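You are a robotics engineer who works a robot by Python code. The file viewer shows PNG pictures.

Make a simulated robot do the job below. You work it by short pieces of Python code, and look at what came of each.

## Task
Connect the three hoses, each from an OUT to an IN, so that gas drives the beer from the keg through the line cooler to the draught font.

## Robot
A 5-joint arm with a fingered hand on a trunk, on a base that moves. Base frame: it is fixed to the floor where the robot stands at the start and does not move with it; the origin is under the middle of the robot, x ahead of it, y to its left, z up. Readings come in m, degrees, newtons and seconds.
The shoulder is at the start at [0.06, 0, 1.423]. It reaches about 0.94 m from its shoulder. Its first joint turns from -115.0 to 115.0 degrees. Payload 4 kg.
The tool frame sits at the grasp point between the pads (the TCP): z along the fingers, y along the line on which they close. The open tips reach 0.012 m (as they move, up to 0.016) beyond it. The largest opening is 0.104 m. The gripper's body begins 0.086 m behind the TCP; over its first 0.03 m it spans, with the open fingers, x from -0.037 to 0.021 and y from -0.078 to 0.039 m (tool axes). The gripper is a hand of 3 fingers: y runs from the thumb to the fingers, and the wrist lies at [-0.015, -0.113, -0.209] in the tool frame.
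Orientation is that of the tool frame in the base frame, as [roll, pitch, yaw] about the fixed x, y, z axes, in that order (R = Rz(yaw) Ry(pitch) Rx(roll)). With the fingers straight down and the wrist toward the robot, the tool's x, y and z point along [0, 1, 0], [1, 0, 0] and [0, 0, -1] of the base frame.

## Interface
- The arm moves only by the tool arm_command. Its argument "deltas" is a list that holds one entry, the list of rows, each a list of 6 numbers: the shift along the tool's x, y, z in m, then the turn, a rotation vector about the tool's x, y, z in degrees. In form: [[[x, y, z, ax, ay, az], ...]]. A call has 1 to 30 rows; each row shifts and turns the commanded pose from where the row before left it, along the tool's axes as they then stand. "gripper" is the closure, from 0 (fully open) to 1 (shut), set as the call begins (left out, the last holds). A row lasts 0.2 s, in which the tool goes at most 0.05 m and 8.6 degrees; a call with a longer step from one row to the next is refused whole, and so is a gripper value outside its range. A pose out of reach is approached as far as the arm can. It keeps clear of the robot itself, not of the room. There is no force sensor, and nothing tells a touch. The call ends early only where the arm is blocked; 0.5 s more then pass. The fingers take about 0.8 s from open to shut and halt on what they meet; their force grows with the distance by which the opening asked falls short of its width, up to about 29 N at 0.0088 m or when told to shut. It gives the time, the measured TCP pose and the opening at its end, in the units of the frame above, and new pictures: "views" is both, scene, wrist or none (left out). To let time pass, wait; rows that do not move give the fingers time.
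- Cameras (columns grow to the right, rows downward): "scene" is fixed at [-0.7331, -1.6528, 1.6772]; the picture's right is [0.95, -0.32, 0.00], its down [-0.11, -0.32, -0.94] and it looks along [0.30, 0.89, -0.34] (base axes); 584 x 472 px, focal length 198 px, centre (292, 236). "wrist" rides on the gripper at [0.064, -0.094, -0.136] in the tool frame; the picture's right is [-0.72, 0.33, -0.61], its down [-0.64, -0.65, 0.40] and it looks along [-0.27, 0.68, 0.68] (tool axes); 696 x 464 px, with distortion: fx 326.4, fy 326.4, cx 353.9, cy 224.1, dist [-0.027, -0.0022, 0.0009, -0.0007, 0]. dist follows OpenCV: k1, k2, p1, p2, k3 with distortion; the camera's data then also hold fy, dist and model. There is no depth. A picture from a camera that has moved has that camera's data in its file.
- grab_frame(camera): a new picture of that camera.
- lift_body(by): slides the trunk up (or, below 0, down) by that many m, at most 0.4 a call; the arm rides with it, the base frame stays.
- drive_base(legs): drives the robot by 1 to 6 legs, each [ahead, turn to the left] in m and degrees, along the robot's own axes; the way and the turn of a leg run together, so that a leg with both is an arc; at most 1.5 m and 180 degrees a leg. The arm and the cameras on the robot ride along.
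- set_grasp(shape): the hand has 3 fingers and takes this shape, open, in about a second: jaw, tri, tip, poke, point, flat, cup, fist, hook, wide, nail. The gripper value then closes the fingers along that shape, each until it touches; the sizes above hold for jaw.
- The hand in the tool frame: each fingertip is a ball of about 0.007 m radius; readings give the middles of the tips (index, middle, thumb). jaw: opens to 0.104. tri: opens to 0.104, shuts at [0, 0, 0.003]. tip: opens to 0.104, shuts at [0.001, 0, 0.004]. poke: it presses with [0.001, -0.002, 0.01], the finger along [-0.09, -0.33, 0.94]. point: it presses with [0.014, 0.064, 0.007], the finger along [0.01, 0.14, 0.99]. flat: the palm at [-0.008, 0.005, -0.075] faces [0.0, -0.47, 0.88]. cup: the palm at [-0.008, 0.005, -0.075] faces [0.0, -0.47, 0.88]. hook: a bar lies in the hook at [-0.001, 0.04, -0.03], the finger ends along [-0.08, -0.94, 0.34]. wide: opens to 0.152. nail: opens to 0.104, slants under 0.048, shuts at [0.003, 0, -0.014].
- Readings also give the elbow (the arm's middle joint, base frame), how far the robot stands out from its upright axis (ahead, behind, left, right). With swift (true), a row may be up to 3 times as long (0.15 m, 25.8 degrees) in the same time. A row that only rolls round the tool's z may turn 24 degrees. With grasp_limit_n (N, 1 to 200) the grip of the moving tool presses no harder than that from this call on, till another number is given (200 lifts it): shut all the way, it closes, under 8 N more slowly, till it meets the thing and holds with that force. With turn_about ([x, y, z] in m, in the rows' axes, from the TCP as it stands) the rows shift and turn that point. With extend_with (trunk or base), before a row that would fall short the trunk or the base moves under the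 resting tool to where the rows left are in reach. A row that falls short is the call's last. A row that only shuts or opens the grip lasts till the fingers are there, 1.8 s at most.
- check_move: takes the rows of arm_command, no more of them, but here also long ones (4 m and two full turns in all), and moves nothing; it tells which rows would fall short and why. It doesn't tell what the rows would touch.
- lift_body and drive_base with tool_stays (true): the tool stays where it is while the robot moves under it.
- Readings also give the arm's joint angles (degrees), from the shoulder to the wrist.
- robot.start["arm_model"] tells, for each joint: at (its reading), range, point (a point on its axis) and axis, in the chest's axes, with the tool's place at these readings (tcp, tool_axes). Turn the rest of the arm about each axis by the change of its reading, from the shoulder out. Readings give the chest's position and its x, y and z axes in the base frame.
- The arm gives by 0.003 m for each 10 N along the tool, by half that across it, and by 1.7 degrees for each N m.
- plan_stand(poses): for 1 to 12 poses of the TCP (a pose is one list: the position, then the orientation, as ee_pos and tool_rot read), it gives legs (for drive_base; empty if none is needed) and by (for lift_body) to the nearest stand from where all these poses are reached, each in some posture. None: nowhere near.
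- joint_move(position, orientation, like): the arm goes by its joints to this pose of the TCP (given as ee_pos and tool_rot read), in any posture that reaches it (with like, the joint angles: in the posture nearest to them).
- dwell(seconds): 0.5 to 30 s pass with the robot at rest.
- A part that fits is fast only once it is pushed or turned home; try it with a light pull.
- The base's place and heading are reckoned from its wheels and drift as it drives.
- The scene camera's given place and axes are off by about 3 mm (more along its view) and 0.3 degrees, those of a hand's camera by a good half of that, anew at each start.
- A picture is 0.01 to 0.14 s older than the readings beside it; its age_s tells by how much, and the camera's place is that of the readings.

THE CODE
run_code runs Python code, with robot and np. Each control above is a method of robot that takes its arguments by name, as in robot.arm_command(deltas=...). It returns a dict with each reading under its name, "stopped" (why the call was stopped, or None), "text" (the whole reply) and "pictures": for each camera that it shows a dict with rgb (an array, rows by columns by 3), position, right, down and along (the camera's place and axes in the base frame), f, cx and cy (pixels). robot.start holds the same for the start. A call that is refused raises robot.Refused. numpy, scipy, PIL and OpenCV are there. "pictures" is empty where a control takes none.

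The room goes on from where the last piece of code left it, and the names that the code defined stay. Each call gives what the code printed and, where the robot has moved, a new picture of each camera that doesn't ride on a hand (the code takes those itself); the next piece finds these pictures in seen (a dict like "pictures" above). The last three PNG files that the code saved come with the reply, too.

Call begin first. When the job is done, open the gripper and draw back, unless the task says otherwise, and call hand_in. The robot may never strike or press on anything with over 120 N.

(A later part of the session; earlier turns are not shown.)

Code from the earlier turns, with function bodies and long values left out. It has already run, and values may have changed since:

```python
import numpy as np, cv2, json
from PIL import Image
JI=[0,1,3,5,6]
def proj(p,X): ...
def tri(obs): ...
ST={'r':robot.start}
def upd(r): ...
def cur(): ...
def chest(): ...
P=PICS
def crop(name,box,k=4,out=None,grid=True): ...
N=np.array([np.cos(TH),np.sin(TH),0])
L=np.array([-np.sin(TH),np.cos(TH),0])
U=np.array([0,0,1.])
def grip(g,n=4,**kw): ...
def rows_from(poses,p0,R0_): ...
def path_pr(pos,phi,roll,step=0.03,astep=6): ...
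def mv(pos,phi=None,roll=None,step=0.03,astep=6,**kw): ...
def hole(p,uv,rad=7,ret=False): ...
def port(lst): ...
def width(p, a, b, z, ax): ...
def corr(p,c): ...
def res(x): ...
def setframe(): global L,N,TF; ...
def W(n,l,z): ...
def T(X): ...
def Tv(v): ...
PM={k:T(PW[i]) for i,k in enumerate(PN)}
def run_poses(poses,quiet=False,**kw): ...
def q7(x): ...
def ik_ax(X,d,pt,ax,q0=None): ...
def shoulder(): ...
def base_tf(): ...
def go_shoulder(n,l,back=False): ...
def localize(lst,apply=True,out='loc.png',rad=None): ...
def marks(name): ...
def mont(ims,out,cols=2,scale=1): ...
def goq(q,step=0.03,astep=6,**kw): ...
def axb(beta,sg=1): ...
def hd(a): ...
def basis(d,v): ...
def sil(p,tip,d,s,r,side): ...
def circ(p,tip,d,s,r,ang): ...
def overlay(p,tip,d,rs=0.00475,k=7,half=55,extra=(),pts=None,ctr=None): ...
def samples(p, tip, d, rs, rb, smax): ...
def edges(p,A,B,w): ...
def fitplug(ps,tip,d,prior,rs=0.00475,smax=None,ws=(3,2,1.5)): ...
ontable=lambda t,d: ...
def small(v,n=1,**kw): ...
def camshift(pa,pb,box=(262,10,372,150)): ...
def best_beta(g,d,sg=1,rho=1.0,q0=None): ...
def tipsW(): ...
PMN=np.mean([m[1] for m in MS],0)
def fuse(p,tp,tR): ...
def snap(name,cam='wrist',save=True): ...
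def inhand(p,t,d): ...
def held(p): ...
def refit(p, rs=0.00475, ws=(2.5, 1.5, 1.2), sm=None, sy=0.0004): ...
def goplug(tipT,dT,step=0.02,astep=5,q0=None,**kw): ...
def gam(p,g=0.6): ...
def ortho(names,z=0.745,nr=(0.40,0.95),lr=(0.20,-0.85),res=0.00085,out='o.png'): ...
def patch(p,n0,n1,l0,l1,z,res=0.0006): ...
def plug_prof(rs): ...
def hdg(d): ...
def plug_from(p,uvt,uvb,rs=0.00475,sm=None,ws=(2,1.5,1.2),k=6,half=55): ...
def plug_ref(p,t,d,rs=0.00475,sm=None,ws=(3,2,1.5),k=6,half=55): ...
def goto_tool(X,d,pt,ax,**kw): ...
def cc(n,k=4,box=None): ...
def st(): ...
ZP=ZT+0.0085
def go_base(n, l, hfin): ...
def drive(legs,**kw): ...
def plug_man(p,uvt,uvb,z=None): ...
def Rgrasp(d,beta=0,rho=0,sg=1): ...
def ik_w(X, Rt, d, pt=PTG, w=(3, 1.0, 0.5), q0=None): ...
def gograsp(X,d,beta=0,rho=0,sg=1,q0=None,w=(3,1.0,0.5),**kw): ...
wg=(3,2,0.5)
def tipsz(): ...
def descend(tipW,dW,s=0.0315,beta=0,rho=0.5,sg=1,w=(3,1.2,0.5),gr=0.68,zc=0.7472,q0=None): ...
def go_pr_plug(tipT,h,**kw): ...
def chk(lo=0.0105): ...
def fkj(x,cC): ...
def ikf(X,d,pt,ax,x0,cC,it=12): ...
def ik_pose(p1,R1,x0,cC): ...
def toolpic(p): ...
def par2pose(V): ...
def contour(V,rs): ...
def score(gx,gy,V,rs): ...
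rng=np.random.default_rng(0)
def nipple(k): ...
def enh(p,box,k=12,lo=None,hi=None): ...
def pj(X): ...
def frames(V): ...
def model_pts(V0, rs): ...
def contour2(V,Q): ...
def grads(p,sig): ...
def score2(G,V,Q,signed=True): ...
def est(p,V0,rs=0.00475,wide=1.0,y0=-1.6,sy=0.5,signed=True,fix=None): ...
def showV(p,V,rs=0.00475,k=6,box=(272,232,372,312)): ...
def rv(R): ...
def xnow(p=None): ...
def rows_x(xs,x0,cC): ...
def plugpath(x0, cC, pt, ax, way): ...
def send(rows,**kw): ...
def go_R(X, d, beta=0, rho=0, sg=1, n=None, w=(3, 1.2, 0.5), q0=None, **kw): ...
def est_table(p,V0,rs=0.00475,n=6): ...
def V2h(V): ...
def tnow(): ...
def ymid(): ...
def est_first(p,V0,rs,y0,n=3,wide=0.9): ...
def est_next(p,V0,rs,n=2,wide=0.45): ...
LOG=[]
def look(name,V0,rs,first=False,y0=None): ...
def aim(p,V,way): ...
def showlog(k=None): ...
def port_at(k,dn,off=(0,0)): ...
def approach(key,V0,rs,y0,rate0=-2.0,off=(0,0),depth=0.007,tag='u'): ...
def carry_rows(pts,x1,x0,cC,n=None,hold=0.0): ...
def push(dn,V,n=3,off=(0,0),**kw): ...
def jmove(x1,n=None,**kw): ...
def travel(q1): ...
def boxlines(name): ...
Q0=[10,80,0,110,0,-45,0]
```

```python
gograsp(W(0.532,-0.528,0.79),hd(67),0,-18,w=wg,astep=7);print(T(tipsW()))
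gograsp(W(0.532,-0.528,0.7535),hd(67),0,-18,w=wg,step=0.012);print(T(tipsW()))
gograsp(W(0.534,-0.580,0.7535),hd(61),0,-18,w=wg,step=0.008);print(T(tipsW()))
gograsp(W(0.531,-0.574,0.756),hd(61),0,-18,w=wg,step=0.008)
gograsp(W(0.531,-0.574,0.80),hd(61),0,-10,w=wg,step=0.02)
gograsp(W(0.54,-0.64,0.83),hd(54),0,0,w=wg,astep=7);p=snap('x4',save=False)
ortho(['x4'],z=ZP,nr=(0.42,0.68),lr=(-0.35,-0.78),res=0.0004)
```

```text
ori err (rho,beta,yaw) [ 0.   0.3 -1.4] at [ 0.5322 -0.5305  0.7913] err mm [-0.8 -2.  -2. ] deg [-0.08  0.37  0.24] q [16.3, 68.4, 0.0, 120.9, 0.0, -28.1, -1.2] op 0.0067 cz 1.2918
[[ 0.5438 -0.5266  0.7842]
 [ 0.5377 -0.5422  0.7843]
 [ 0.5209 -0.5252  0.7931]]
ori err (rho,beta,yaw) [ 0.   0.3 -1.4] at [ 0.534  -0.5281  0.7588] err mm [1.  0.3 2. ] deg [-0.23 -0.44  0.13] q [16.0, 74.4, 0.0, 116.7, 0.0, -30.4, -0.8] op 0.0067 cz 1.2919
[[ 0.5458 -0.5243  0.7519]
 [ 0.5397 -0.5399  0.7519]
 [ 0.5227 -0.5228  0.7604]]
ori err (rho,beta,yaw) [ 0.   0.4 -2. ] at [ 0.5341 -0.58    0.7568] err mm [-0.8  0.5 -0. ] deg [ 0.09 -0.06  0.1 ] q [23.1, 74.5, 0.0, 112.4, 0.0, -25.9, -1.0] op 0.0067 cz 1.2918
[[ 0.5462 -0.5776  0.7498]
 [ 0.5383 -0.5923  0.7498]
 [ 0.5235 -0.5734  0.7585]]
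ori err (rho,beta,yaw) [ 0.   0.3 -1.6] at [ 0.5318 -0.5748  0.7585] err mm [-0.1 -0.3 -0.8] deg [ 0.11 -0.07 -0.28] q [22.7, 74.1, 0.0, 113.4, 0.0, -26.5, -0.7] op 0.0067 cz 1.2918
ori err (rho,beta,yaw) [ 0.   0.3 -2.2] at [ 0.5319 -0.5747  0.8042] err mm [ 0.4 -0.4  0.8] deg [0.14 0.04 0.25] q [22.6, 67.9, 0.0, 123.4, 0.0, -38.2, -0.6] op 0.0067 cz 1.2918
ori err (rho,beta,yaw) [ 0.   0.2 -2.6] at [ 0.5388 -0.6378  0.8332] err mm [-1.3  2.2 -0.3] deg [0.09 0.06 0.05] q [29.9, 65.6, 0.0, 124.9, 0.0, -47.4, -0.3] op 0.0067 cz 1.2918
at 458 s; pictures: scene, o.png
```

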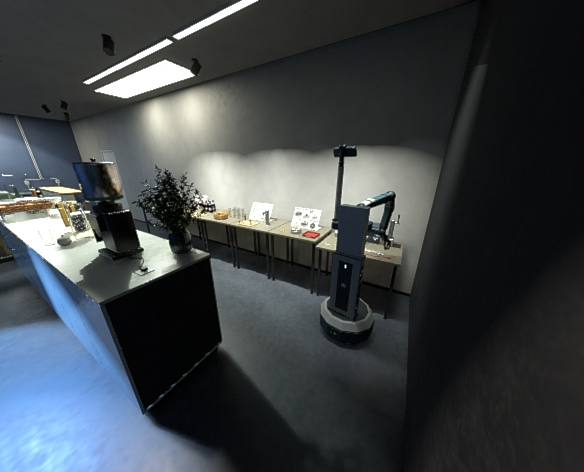

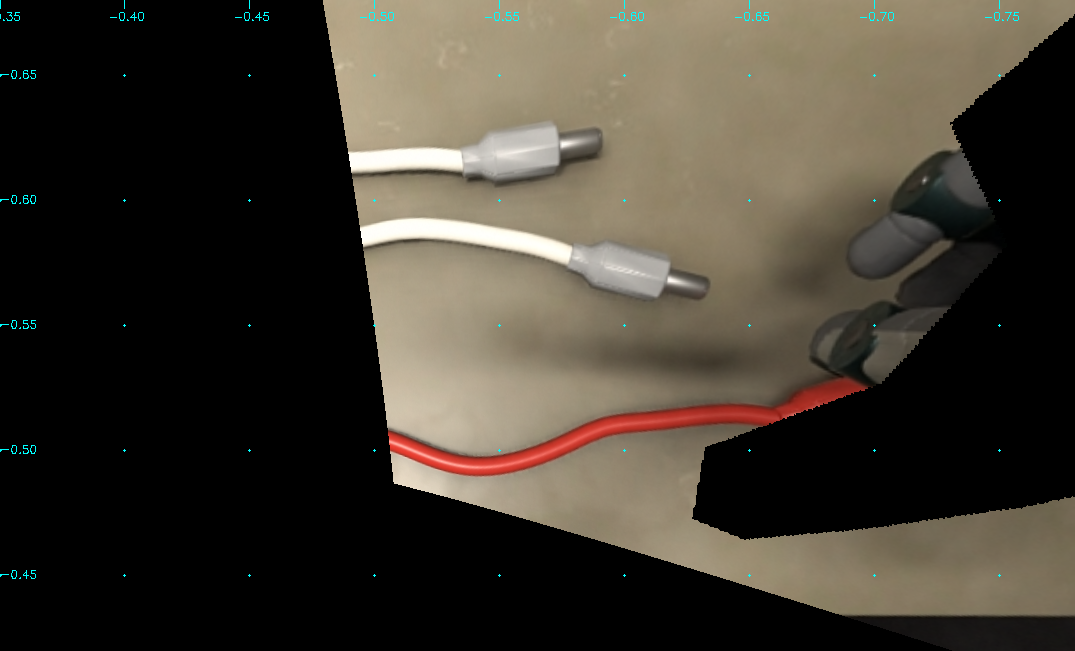

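```python
mv(W(0.58,-0.56,1.0),55,10,astep=7)
travel(30)
legs=go_base(0.20,-0.565,5)
drive(legs)
mv(W(0.66,-0.55,1.02),50,45,astep=7);snap('w4',save=False)
mv(W(0.71,-0.56,0.90),50,60,astep=7);snap('w5',save=False)
mv(W(0.75,-0.52,0.85),55,70,astep=7);snap('w6',save=False)
mont([marks(n) for n in('w4','w5','w6')],'m1.png')
```

```text
at [ 0.581  -0.5602  1.    ] err mm [ 1.  -0.2  0. ] deg [-0.02 -0.01  0.18] q [18.2, 32.7, 0.0, 139.8, 0.0, -27.5, 10.0] op 0.0067 cz 1.2918
jmove [ 0.6073 -0.5652  1.1183] [17.9, 12.7, 0.0, 137.0, 0.0, -4.3, 20.2]
jmove [ 0.5601 -0.6391  1.119 ] [29.7, 11.7, 0.0, 138.6, 0.0, -5.8, 20.4]
[[0.0, 95.593], [-0.187, 0.0], [0.0, -81.694]]
None (array([ 0.1492, -0.5737]), np.float64(7.618927826300888)) [ 0.2087 -0.5658  1.292 ] [ 0.6144 -0.7023  1.1196]
at [ 0.6592 -0.5513  1.0212] err mm [-0.8 -1.3  1.2] deg [ 0.02  0.08 -0.02] q [10.3, 33.5, 0.0, 137.7, 0.0, -31.1, 44.9] op 0.0067 cz 1.292
at [ 0.7115 -0.5571  0.8965] err mm [ 1.5  2.9 -3.5] deg [0.08 0.11 0.35] q [11.0, 59.1, 0.0, 119.9, 0.0, -38.9, 60.1] op 0.0067 cz 1.2921
at [ 0.7502 -0.5216  0.8521] err mm [ 0.2 -1.6  2.1] deg [ 0.04  0.04 -0.23] q [7.1, 66.8, 0.0, 106.5, 0.0, -28.3, 70.0] op 0.0067 cz 1.2921
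at 475 s; pictures: scene, m1.png
```

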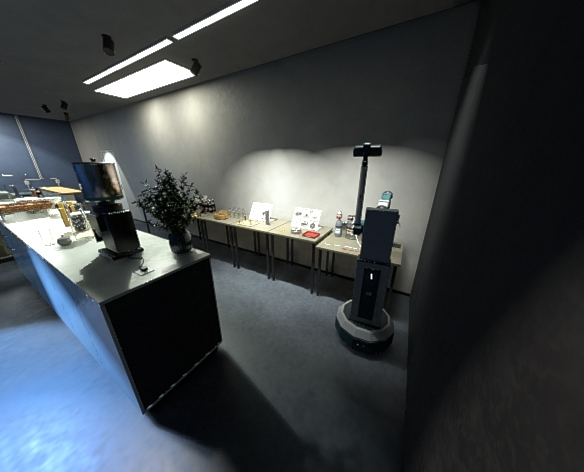

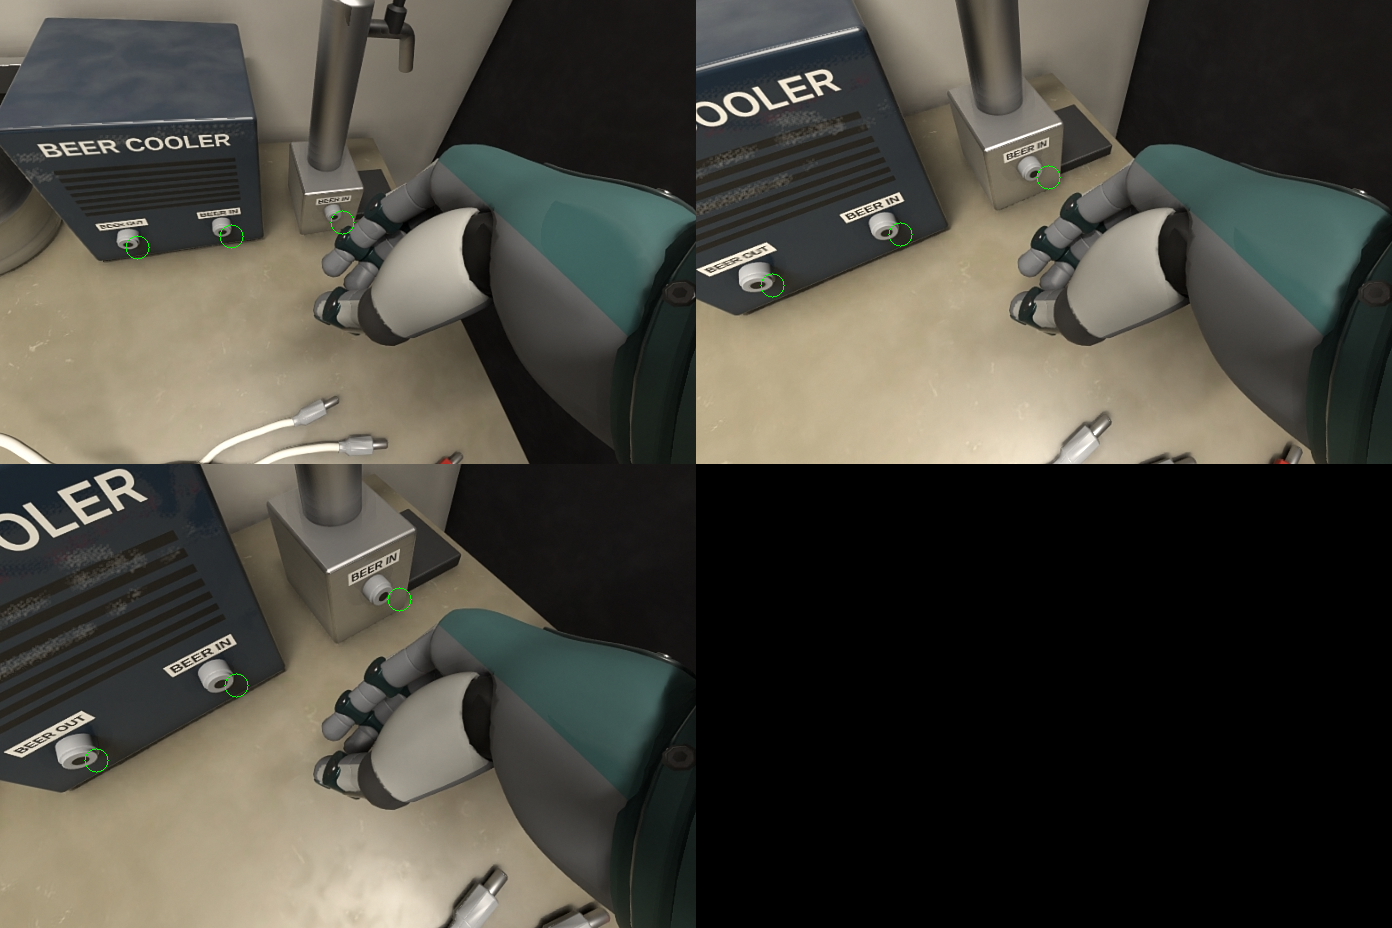

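```python
localize([('w4','CO',(127,243)),('w4','CI',(221,230)),('w4','FI',(333,216)),('w5','CO',(60,284)),('w5','CI',(191,231)),('w5','FI',(337,174)),('w6','CO',(80,297)),('w6','CI',(221,220)),('w6','FI',(383,132))])
print(shoulder())
tipW=W(0.565,-0.634,ZP);dW=hd(-104);g=tipW-dW*0.0315
QR=[10,100,0,60,0,65,155]
for b,w in[(14,(3,3,0.5)),(13,(3,1.5,0.5))]:
    q,er,e=ik_w(g,Rgrasp(dW,b,0),dW,q0=QR,w=w);print(q,er,e,[np.round(T(x),3) for x in fkj(q[JI],chest())[2][2:]])
x,e=ikf(port_at('CI',0.018),N,*V2h([0,-1.5,4,16,0,0]),[0,80,60,20,100],chest());print(x,e,T(fkj(x,chest())[0]+fkj(x,chest())[1]@PMN))
for b in(10,14,20,24):
    x,e=ikf(port_at('CI',0.018),N,*V2h([-1,-1.5,4,b,0,0]),[0,80,60,20,100],chest());print(b,T(fkj(x,chest())[0]+fkj(x,chest())[1]@PMN))
```

```text
shift mm [ 5.2208 10.568   0.3862] deg 0.9429804011742752 sd [0.425  0.3557 1.2515 0.2846] res [[0.4, 0.2], [0.1, 0.1], [0.0, 0.2], [1.2, -0.3], [0.7, -0.3], [0.9, -0.2], [-0.5, 0.6], [-0.8, 0.4], [-0.5, 0.3]] chi 7.7717885972970775
[ 0.199  -0.5655  1.2921]
[ 11.0263  83.1718   0.      79.8811   0.      52.1519 172.    ] [-0.5865 18.7726 16.2887] 0.00024863941946641656 [array([ 0.54 , -0.591,  1.295]), array([ 0.678, -0.602,  0.967]), array([ 0.638, -0.599,  0.91 ])]
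[ 11.0263  83.0261   0.      80.1937   0.      51.7307 172.    ] [-0.191  17.7863 16.325 ] 0.00021124782006401292 [array([ 0.54 , -0.591,  1.296]), array([ 0.677, -0.601,  0.968]), array([ 0.637, -0.598,  0.91 ])]
[  2.5502  81.6209  65.4156  20.2178 104.087 ] 2.99559804180101e-08 [ 0.8582 -0.5074  0.9794]
10 [ 0.8751 -0.5023  0.9775]
14 [ 0.8645 -0.5058  0.9791]
20 [ 0.8485 -0.5111  0.9802]
24 [ 0.8377 -0.5148  0.98  ]
at 475 s; pictures: loc.png
```

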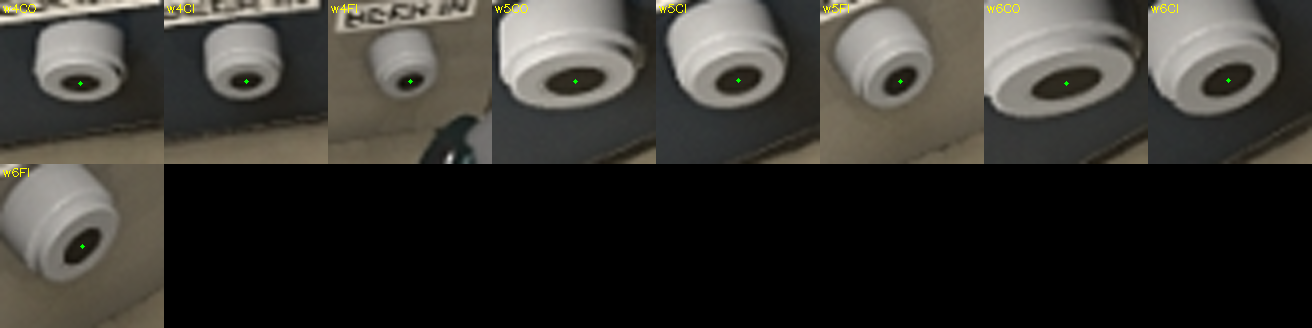

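```python
mv(W(0.66,-0.60,0.86),55,10,astep=7,gripper=0.74)
Q0=[5,80,0,110,0,-45,0]
gograsp(W(0.615,-0.64,0.80),hd(-100),3,0,sg=-1,w=wg,q0=Q0,astep=7);p=snap('y1')
ortho(['y1'],z=ZP,nr=(0.52,0.68),lr=(-0.45,-0.70),res=0.00025)
```

```text
at [ 0.6601 -0.6008  0.8604] err mm [ 0.1 -0.8  0.4] deg [-0.1  -0.29  0.09] q [13.6, 60.7, 0.0, 119.1, 0.0, -35.1, 9.9] op 0.0242 cz 1.292
ori err (rho,beta,yaw) [0.  0.2 2. ] at [ 0.6135 -0.6384  0.8029] err mm [-1.5  1.4 -0.6] deg [ 0.25  0.17 -0.25] q [18.3, 70.8, 0.0, 119.0, 0.0, -46.7, -4.3] op 0.0242 cz 1.2921
at 479 s; pictures: scene, y1.png, o.png
```

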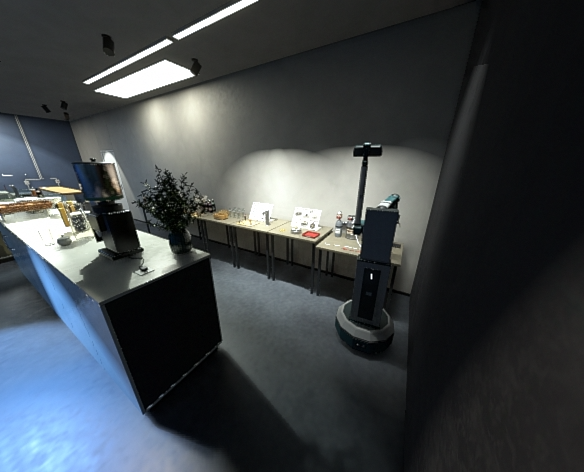

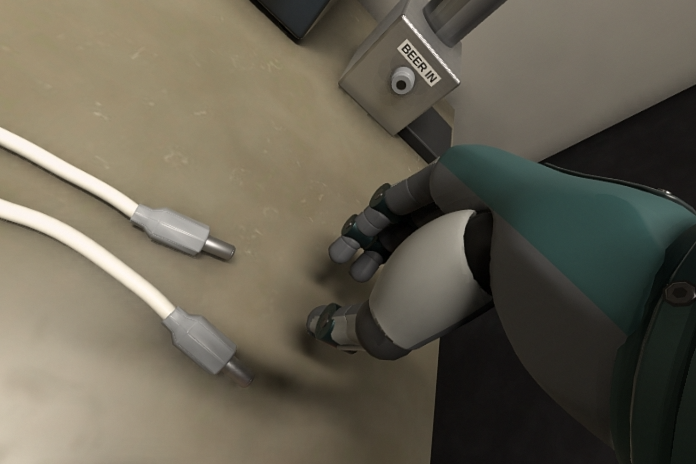

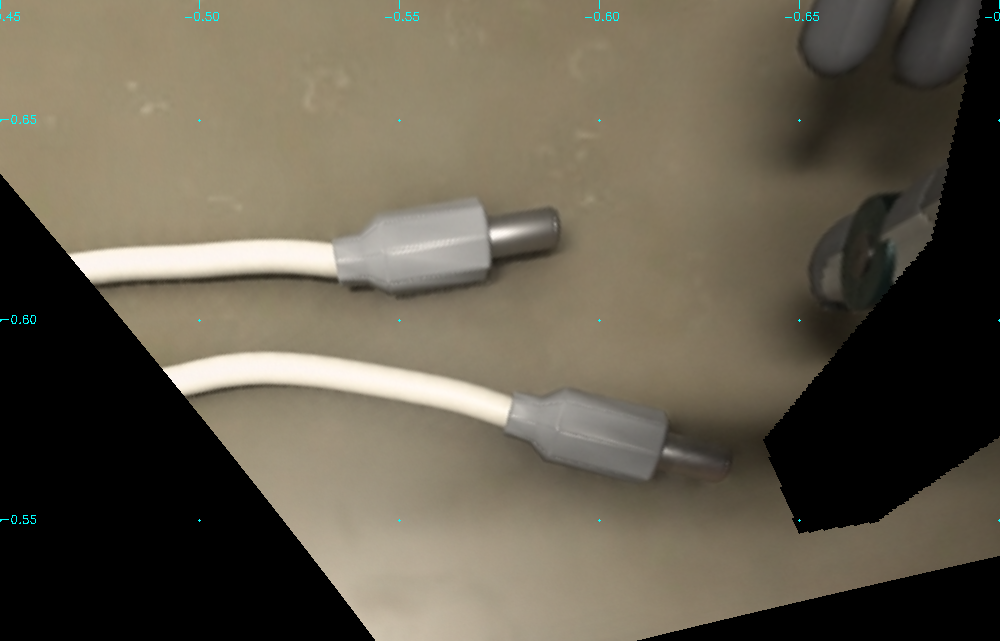

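```python
tipW=W(0.6232,-0.5897,ZP);dW=hd(-81.4)
descend(tipW+N*0.001,dW,s=0.031,beta=4,rho=0,sg=-1,w=(3,1.2,0.8),zc=0.7495,gr=0.74,q0=Q0)
p=snap('y2')
Image.fromarray(overlay(gam(p,.75),tipW,dW,k=7,half=60,ctr=(330,280))).save('m1.png')
```

```text
ori err (rho,beta,yaw) [-0.  -1.3 -2. ] at [ 0.6212 -0.56    0.7821] err mm [ 1.7 -1.3 -1.4] deg [-0.49 -0.27  0.23] q [7.3, 74.6, 0.0, 116.1, 0.0, -48.2, -9.3] op 0.0242 cz 1.292
ori err (rho,beta,yaw) [-0.  -1.3 -2. ] at [ 0.6181 -0.5572  0.7607] err mm [-1.4  1.6  1.2] deg [ 0.31  0.03 -0.24] q [6.9, 78.2, 0.0, 113.1, 0.0, -48.6, -8.2] op 0.0242 cz 1.292
[0.7561 0.7584 0.7578]
ori err (rho,beta,yaw) [-0.  -1.3 -2. ] at [ 0.6203 -0.5589  0.7539] err mm [ 0.8 -0.2  0.9] deg [-0.02  0.09 -0.08] q [7.1, 79.4, 0.0, 111.9, 0.0, -48.5, -8.7] op 0.0246 cz 1.2921
[0.7486 0.7516 0.7511]
along [0.0377 0.0206 0.0311] across [-0.0212 -0.021   0.0206]
at 482 s; pictures: scene, y2.png, m1.png
```

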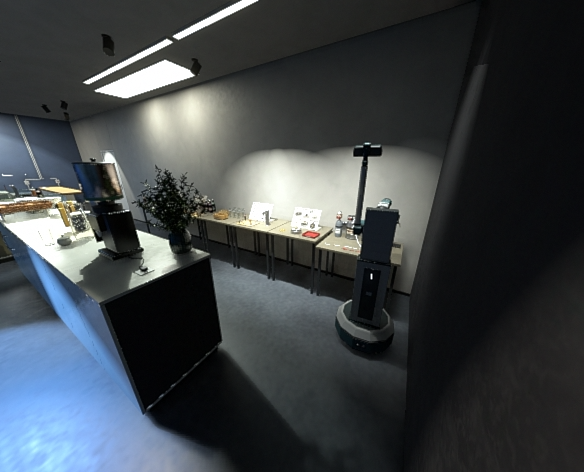

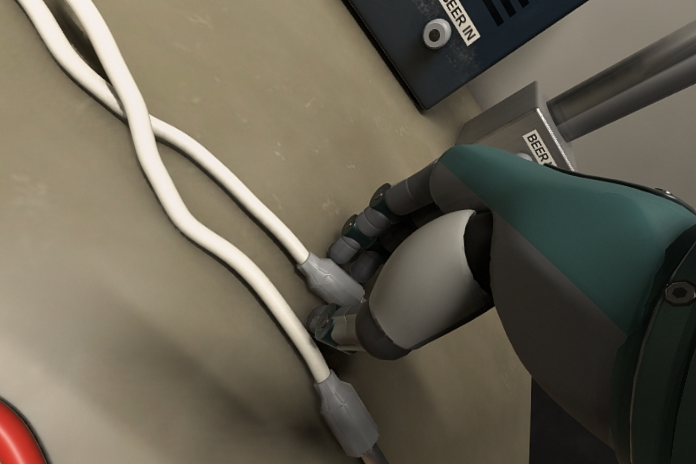

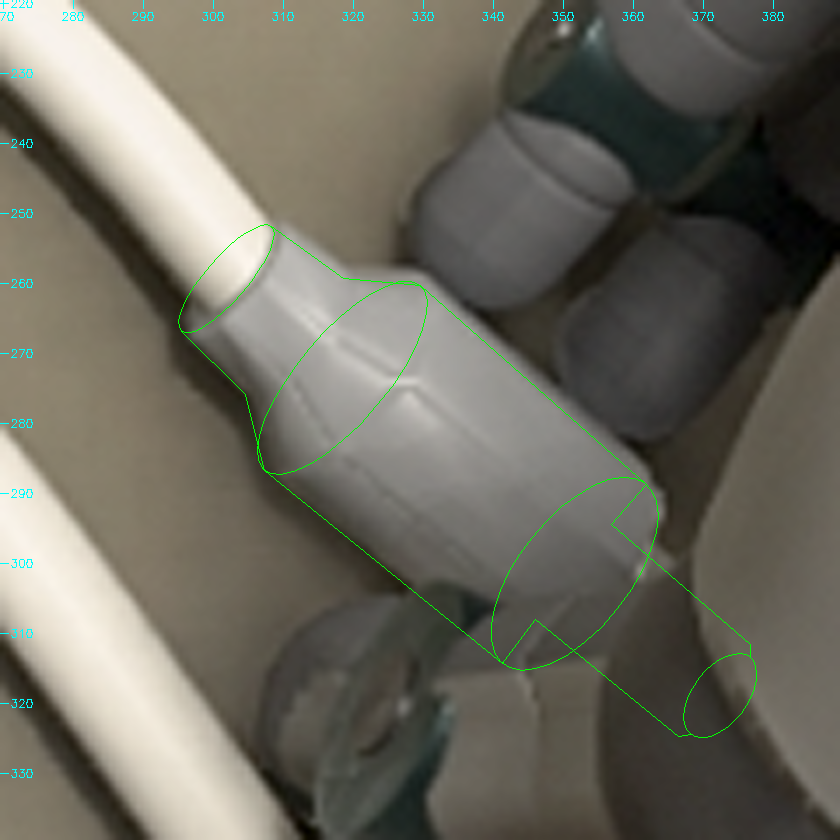

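```python
v=-Tv(dW)*0.002;small((v[0],v[1],-0.0003))
r=grip(1.0,n=5,grasp_limit_n=7);st();print(tipsz(),ymid())
p=snap('y3',save=False)
REAR=[(0.044,0.0085),(0.049,0.0053),(0.0555,0.0047)]
def model_rear(V0,rs):
    t,d,e1,e2=[a[0] for a in frames(V0)];v=PMN-(t-d*0.045);v/=np.linalg.norm(v);va=np.arctan2(v@e2,v@e1)
    pol=lambda a:np.array([np.cos(a),np.sin(a)]);Q=[];lat=pol(va+np.pi/2)
    def add(s,uw,tg,ou,ty,w=1): Q.append(np.r_[s,uw,tg,ou,ty,w])
    upside=1 if pj(t+0.01*(e1*lat[0]+e2*lat[1]))[1]<pj(t)[1] else -1
    for sd in(1,-1):
        u=max([pol(np.pi/8+k*np.pi/4)/np.cos(np.pi/8) for k in range(8)],key=lambda q:sd*(q@lat))
        for s in(np.arange(0.021,0.0435,0.002) if sd==upside else(0.0405,0.0415,0.0425,0.0435)): add(s,u*0.0085,(1,0,0),(0,*(sd*lat)),2,0.7 if sd==upside else 1)
        for (s0,r0),(s1,r1),m in[(REAR[0],REAR[1],4),(REAR[1],REAR[2],5)]:
            for f in(np.arange(m)+.5)/m: add(s0+(s1-s0)*f,u*(r0+(r1-r0)*f),(s1-s0,*(u*(r1-r0))),(0,*(sd*lat)),2)
    for an in np.linspace(-0.9,0.9,5): add(REAR[2][0],0.0045*pol(va+an),(0,*pol(va+an+np.pi/2)),(1,0,0),1,0.6)
    return np.array(Q)
model_front=model_pts
def model_pts(V0,rs): return model_rear(V0,rs) if V0[3]>90 else model_front(V0,rs)
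def est_rear(p,V0,fix,n=5,k0=0.35):
    G1=grads(p,1.3);G2=grads(p,0.5);out=[]
    for rep in range(n):
        V=np.array(V0,float)
        for G,m,k in[(G1,300,k0),(G1,200,.2),(G2,200,.15),(G2,200,.08),(G2,150,.04)]:
            C=V+rng.standard_normal((m,6))*np.array([2,1.5,1.6,7,5,12])*k;C[0]=V
            s=score2(G,C,model_rear(V,0),False)-fix(C)-0.5*(C[:,5]/12)**2;i=np.argsort(-s)[:5];V=C[i].mean(0)
        out.append((V,s[i[0]]))
    return max(out,key=lambda a:a[1])
def fix_table(p):
    def fix(V):
        t,d=par2pose(V);tz=p['tp'][2]+t@p['tR'][2];dz=d@p['tR'][2]
        return 0.5*((tz-dz*0.03-ZP)/0.0003)**2+0.5*(dz/0.01)**2
    return fix
for i in range(3):
    V,s=est_rear(p,[0,ymid(),4,175,0,0],fix_table(p));print(np.round(V,1),s,V2h(V))
Image.fromarray(showV(p,V,k=10,box=(280,235,380,315))).save('m1.png')
```

```text
t 484.3 op 0.0128 [[0.0086, 0.0135, 0.0042], [-0.0079, 0.0142, 0.004], [0.0001, -0.0139, 0.0029]]
[0.7488 0.7504 0.7508] -0.02499999999999898
[ -0.5  -0.1   3.6 175.   -0.8   2.5] 25.585070685325043 (array([-0.0319, -0.0006,  0.0063]), array([-0.9961, -0.0133,  0.0878]))
[ -0.5  -0.1   3.6 174.9  -0.8   1. ] 25.286873567283337 (array([-0.0318, -0.0005,  0.0064]), array([-0.996 , -0.0132,  0.0886]))
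[ -0.4  -0.1   3.5 174.9  -0.7   1.6] 25.37030529829808 (array([-0.0318, -0.0005,  0.0063]), array([-0.996 , -0.012 ,  0.0891]))
at 484 s; pictures: scene, m1.png
```

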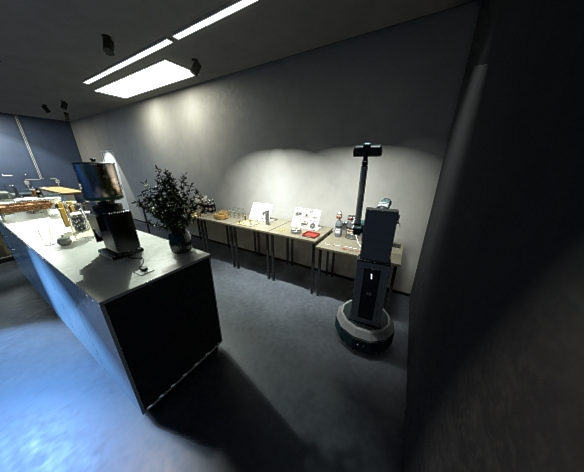

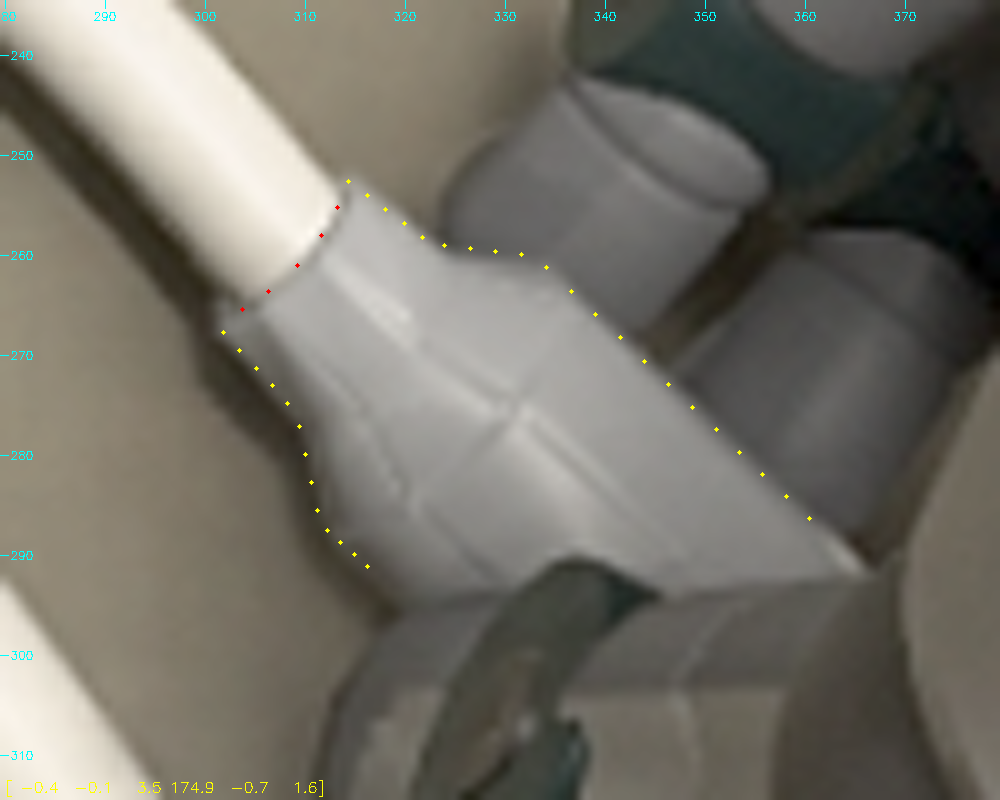

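```python
VG=V.copy()
def fix_hand(V0,sy=0.25,sg=1.0): return lambda V:0.5*((V[:,1]-V0[1])/sy)**2+0.5*((V[:,4]-V0[4])/sg)**2+0.5*((V[:,2]-V0[2])/1.0)**2+0.5*((V[:,0]-V0[0])/1.5)**2
def lookr(name,V0,n=3,k0=0.35,Vref=None):
    p=snap(name,save=False);V,s=est_rear(p,V0,fix_hand(VG if Vref is None else Vref),n=n,k0=k0);t,d=V2h(V);LOG.append((name,V,0))
    print(name,'t',tnow(),'V',np.round(V,1),'s %.0f'%s,'tip',T(p['tp']+p['tR']@t),'dir',np.round(Tv(p['tR']@d),3),'op',ST['r']['opening']);return p,V,s
LOG.clear()
small((0,0,0.04),3,gripper=1.0,grasp_limit_n=14);p,V,s=lookr('z1',VG,n=1)
r=upd(robot.lift_body(by=-0.09,tool_stays=True));print(T(cur()[0]),r['stopped'],r['joint angles'])
x0,cC=xnow();x1,e=ikf(port_at('FI',-0.025),N,*V2h(VG),[8,80,60,35,-85],cC);print(x1,e)
send(carry_rows([W(0.72,-0.62,0.805)],x1,x0,cC));st()
p,V,s=lookr('z2',V);upd(robot.dwell(seconds=1));p,V,s=lookr('z3',V)
Image.fromarray(marks('z3')).save('m1.png');showlog()
```

```text
z1 t 485.4 V [ -0.9  -0.1   3.  177.2  -1.    3.9] s 23 tip [ 0.6229 -0.5894  0.7909] dir [ 0.101 -0.994  0.042] op 0.0134
[ 0.6203 -0.5559  0.7925] None [6.8, 56.4, 0.0, 128.8, 0.0, -42.4, -8.5]
[ 10.0772  70.1966  68.9703  37.1637 -96.9723] 2.069191189784793e-08
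t 490.1 op 0.0134 [[0.0083, 0.0137, 0.0042], [-0.0091, 0.0125, 0.0038], [0.0002, -0.0139, 0.0024]]
z2 t 490.1 V [ -1.7  -0.1   2.7 172.2  -0.8  -0.3] s 22 tip [ 0.8235 -0.6415  0.8009] dir [ 0.999 -0.033 -0.039] op 0.0134
z3 t 491.5 V [ -1.9  -0.1   3.1 171.8  -0.7   1.5] s 23 tip [ 0.8238 -0.6417  0.8004] dir [ 0.998 -0.035 -0.044] op 0.0134
at 492 s; pictures: scene, m1.png, log.png
```

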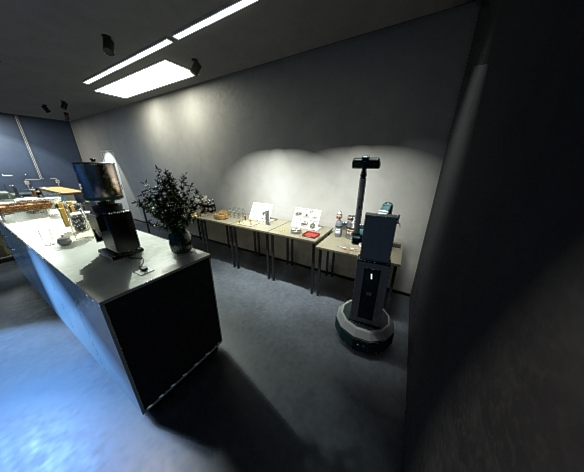

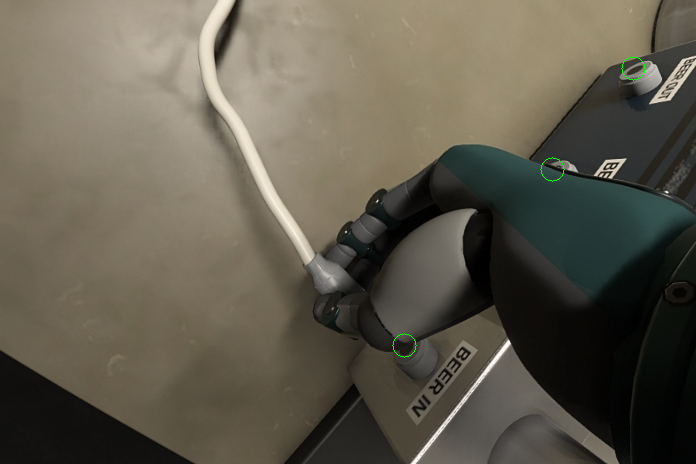

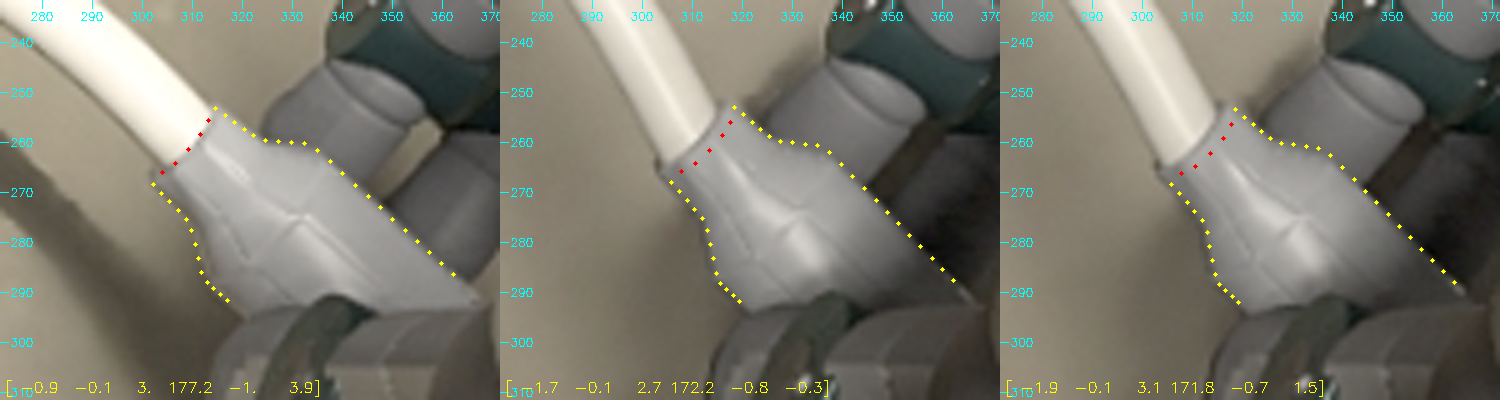

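```python
def nipple(k):
    X=W(*PM[k]);t=np.linspace(0,2*np.pi,40);c=lambda s,r:X+N*s+r*(np.outer(np.cos(t),L)+np.outer(np.sin(t),U))
    return [c(0,0.0049),c(0,0.0100),c(0.0045,0.012),c(0.02,0.012)]
def nipview(n,k,kk=7,half=32,sh=0.01):
    p=P[n];return overlay(gam(p,.6),W(0,0,0),N,k=kk,half=half,extra=nipple(k),ctr=proj(p,port_at(k,sh)))
mont([nipview('z3','FI'),nipview('z2','FI'),nipview('z3','CO'),nipview('y1','FI'),nipview('w6','FI'),nipview('y2','CI')],'m1.png',cols=3)
for n in('z2','z3','y1','y2'): r_=P[n]['raw'];print(n,np.round(Tv(r_[0]-P[n]['position'])*1000,1))
print(hole(P['z3'],(636,72),rad=8)-proj(P['z3'],port_at('CO',0)),hole(P['y1'],(401,84),rad=7)-proj(P['y1'],port_at('FI',0)),hole(P['y2'],(434,36),rad=7)-proj(P['y2'],port_at('CI',0)))
```

```text
z2 [-1.2  0.4  0.8]
z3 [-0.8  0.3  0.7]
y1 [-0.1  0.3 -0.1]
y2 [-0.6 -0.8 -0.2]
[0.7022 1.3514] [-0.3628 -0.3171] [ 0.4399 -0.1533]
at 492 s; pictures: m1.png
```

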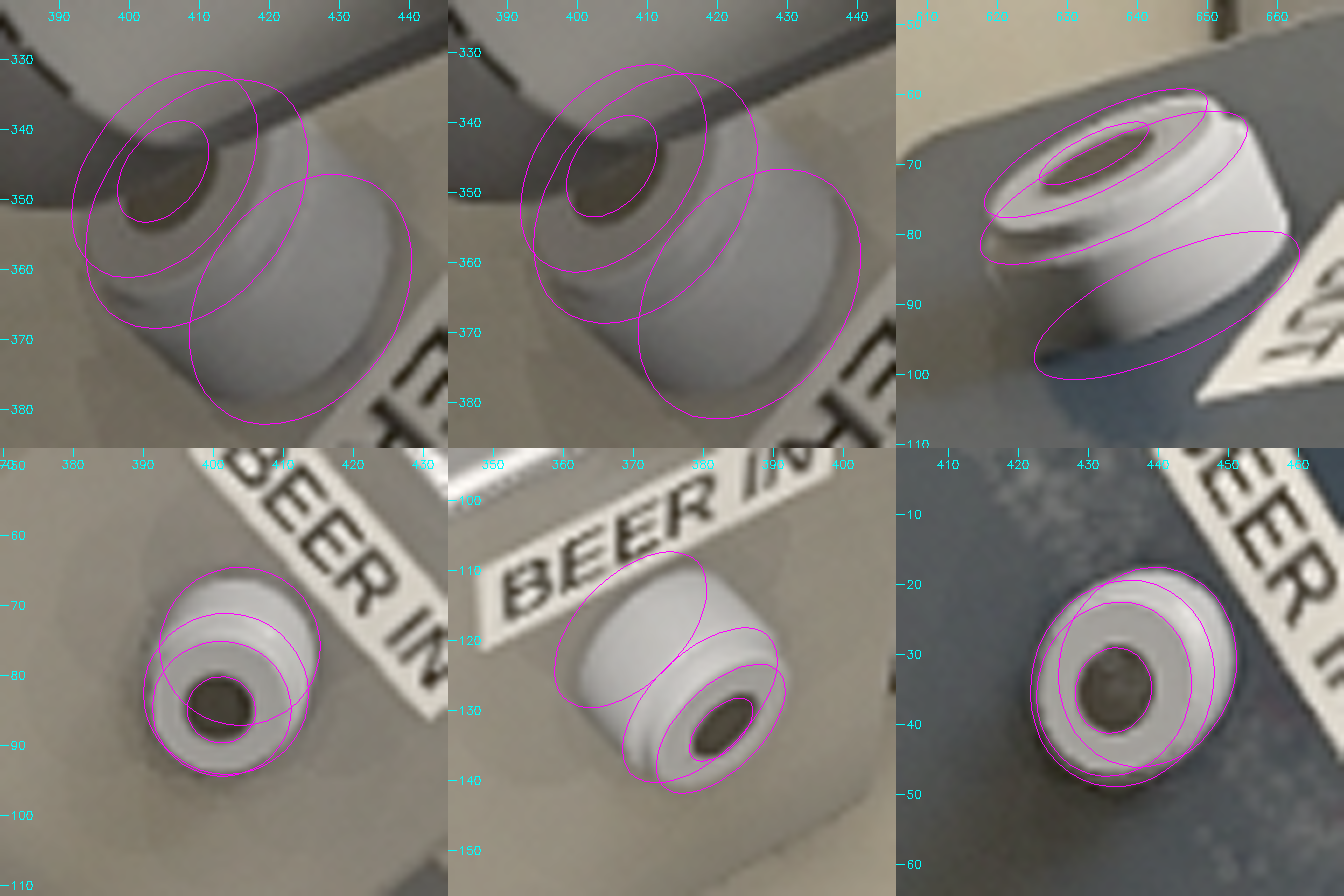

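```python
def approach_rear(key,V,off=(0,0),tag='za',depth=0.008):
    p,V,s=lookr(tag+'0',V,n=2,k0=0.2)
    aim(p,V,[(port_at(key,-0.006,off),N,3)])
    p,V,s=lookr(tag+'1',V,n=2,k0=0.2)
    aim(p,V,[(port_at(key,-0.002,off),N,1),(port_at(key,depth,off),N,3)])
    p,V2,s=lookr(tag+'2',V,n=2,k0=0.35);st();return V2
LOG.clear()
V=approach_rear('FI',V)
showlog();crop(gam(P['za2'],.6),(280,230,460,400),5,'m1.png')
```

```text
za0 t 491.5 V [ -1.1  -0.1   3.7 173.2  -1.3  -4.2] s 24 tip [ 0.8231 -0.642   0.8007] dir [ 0.999 -0.029 -0.018] op 0.0134
za1 t 496.1 V [ -1.   -0.2   3.6 172.1  -1.1  -4.3] s 23 tip [ 0.845  -0.6404  0.7995] dir [ 1.    -0.01  -0.017] op 0.0117
za2 t 497.5 V [  0.1  -0.1   3.2 165.4  -0.8   1.5] s 22 tip [ 0.8533 -0.6411  0.7961] dir [ 0.993 -0.065 -0.1  ] op 0.0117
t 497.5 op 0.0117 [[0.0102, 0.0146, 0.004], [-0.0091, 0.0125, 0.0038], [0.0031, -0.0131, 0.0029]]
at 498 s; pictures: scene, log.png, m1.png
```

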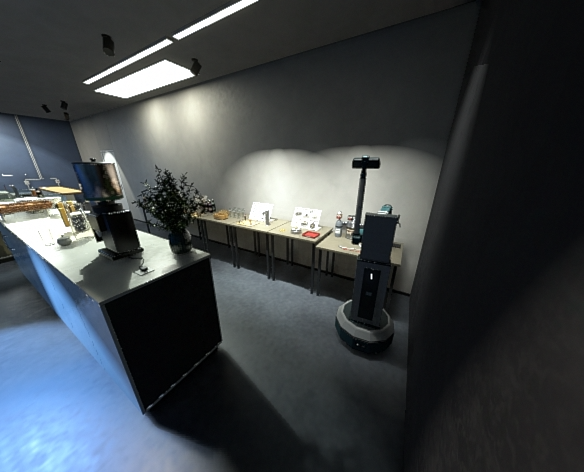

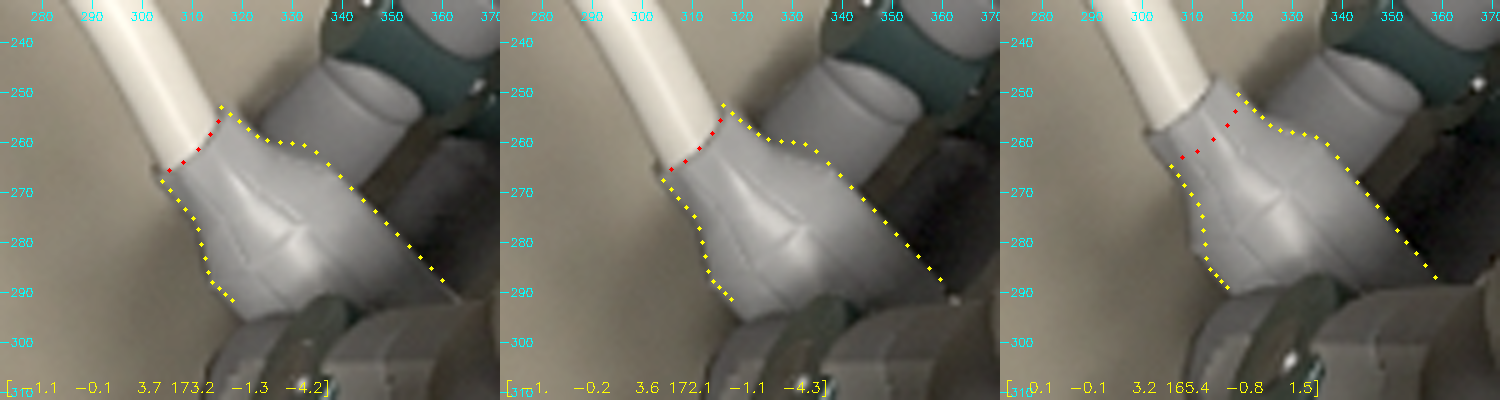

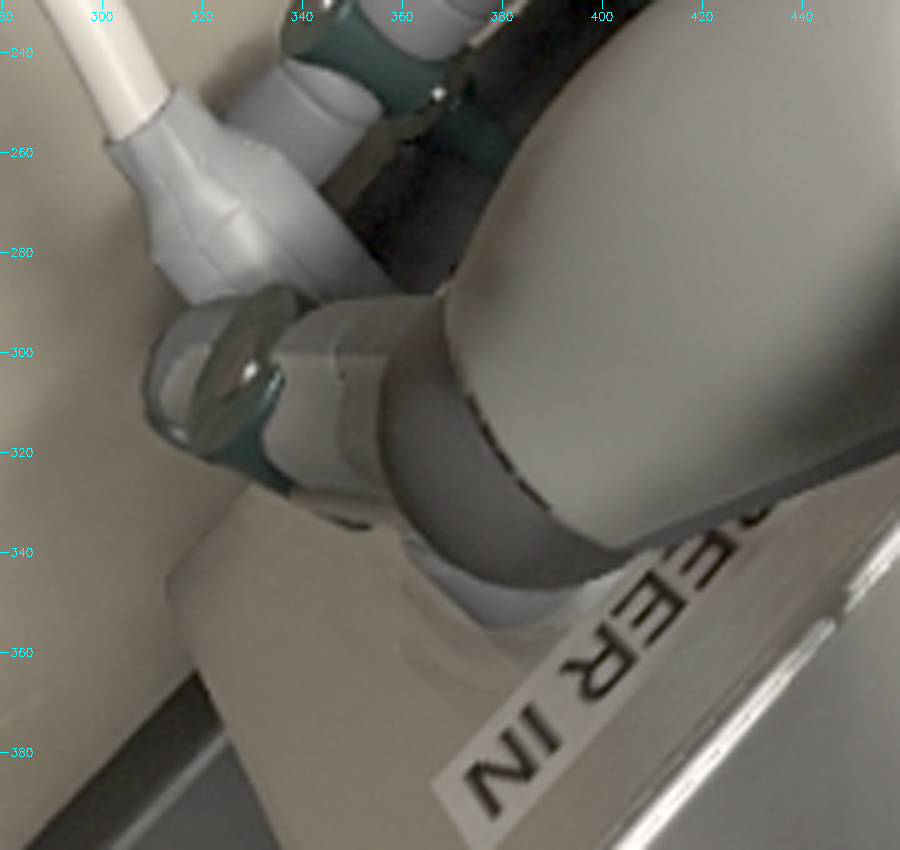

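```python
for n in('za0','za1','za2'): print(n,T(P[n]['tp']),np.round(Tv(P[n]['tR'].T),3).tolist())
push(-0.013,V,2);st()
V0=V.copy();V0[0]=2.5
p,V,s=lookr('zb0',V0,n=6,k0=0.45,Vref=np.r_[2.0,VG[1:]]);print(T(p['tp']))
mont([showV(p,V,k=7,box=(280,235,380,315)),nipview('zb0','FI',kk=7,half=40)],'m1.png') if 0 else None
Image.fromarray(showV(p,V,k=10,box=(280,235,380,315))).save('m1.png');Image.fromarray(nipview('zb0','FI',kk=9,half=40)).save('m2.png')
```

```text
za0 [ 0.7901 -0.6388  0.804 ] [[-0.996, -0.061, -0.063], [-0.01, 0.795, -0.607], [0.087, -0.604, -0.792]]
za1 [ 0.8121 -0.6378  0.8027] [[-0.993, -0.089, -0.08], [-0.022, 0.793, -0.609], [0.118, -0.603, -0.789]]
za2 [ 0.8217 -0.637   0.8017] [[-0.991, -0.102, -0.092], [-0.024, 0.791, -0.611], [0.135, -0.603, -0.786]]
t 499.5 op 0.0116 [[0.0087, 0.0136, 0.0041], [-0.0091, 0.0125, 0.0038], [-0.0002, -0.0143, 0.0033]]
zb0 t 499.5 V [ -0.2  -0.2   3.  167.2  -0.    0.1] s 24 tip [ 0.8438 -0.6417  0.7985] dir [ 0.996 -0.034 -0.078] op 0.0116
[ 0.8118 -0.6387  0.8032]
at 500 s; pictures: scene, m1.png, m2.png
```

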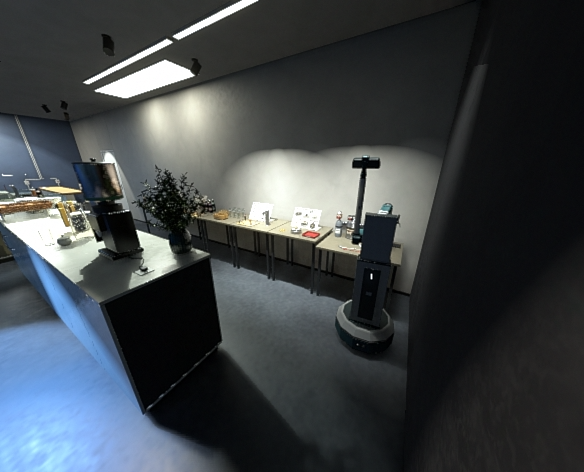

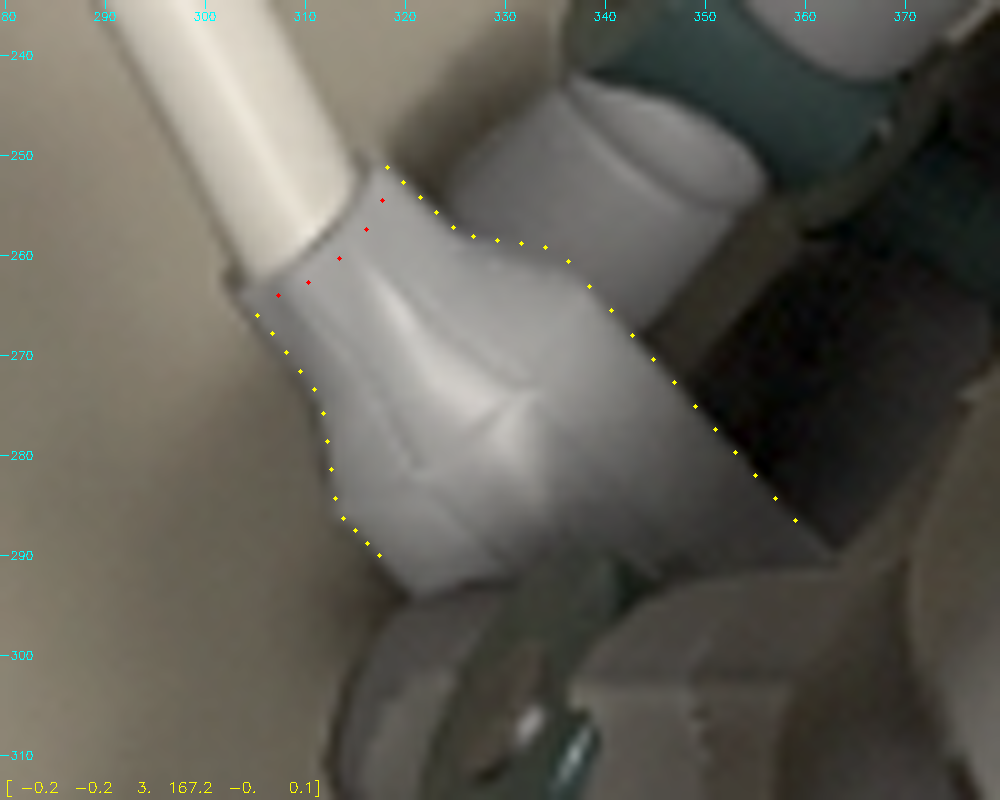

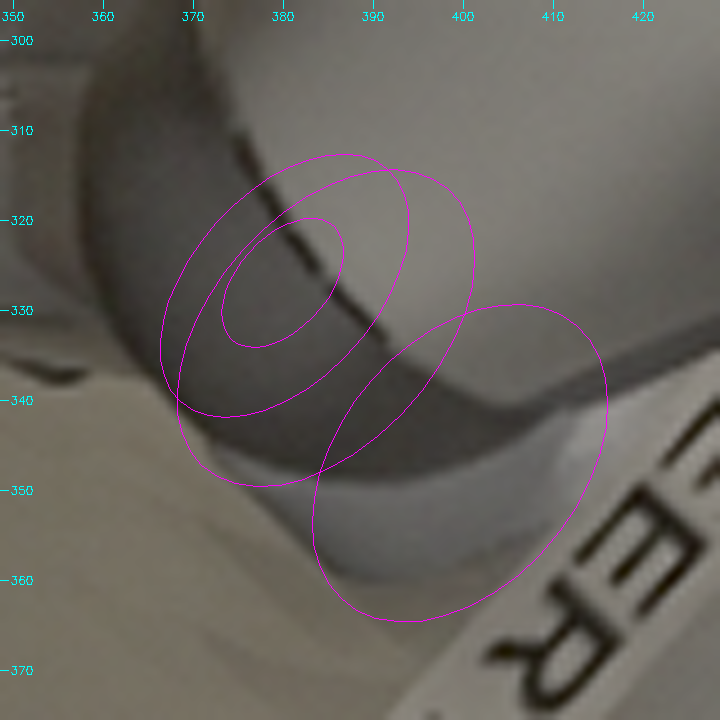

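```python
p=P['zb0'];res_=[]
for x in(0,0.8,1.5,2.2):
    for b in(166,169):
        V0=np.array([x,-0.2,3.2,b,-0.7,0]);Vx,s=est_rear(p,V0,fix_hand(np.r_[x,VG[1:]],sg=1.5),n=2,k0=0.15);res_.append((s,Vx));print(np.round(Vx,1),round(s,1),np.round(V2h(Vx)[0]*1000,1))
V=max(res_,key=lambda a:a[0])[1]
Image.fromarray(showV(p,V,k=10,box=(280,235,380,315))).save('m1.png')
for k,l in[('FI',['w4','w5','w6','y1']),('CI',['w4','w5','w6','y2']),('CO',['w4','w5','w6','z3'])]:
    X,r_=tri([(P[n],hole(P[n],proj(P[n],port_at(k,0)),rad=7)) for n in l]);print(k,T(X),PM[k],r_)
```

```text
[ -0.5  -0.1   3.2 167.9  -0.5   0.5] 25.7 [-31.3  -0.4   9.8]
[ -0.4  -0.1   3.2 167.6  -0.2   0.8] 25.7 [-31.2  -0.3  10. ]
[ -0.4  -0.1   3.2 167.7  -0.3   0.4] 25.4 [-31.2  -0.3   9.9]
[  0.4   0.    2.8 170.9  -1.6  -5. ] 24.3 [-30.7  -0.9   7.8]
[ -0.2  -0.2   3.  167.1   0.3  -0.2] 24.7 [-30.9  -0.   10. ]
[  0.5  -0.1   2.7 170.5  -1.4  -4.8] 24.1 [-30.5  -0.8   7.8]
[  1.1   0.    2.6 168.8  -0.2  -5.3] 23.2 [-29.9  -0.1   8.7]
[  0.8  -0.    2.6 169.6  -0.8  -5. ] 23.6 [-30.2  -0.4   8.3]
FI [ 0.8503 -0.6396  0.8006] [ 0.85   -0.6397  0.8005] [[-0.1, 0.1], [0.6, -0.2], [-0.8, 0.4], [0.4, 0.0]]
CI [ 0.85   -0.4848  0.8014] [ 0.85   -0.4848  0.801 ] [[0.1, 0.1], [0.7, -0.4], [-0.8, 0.4], [-0.0, -0.1]]
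CO [ 0.8513 -0.3741  0.8   ] [ 0.85   -0.3752  0.8008] [[-0.1, -0.1], [0.8, -0.5], [-1.0, 0.2], [-0.6, -0.4]]
at 500 s; pictures: m1.png
```

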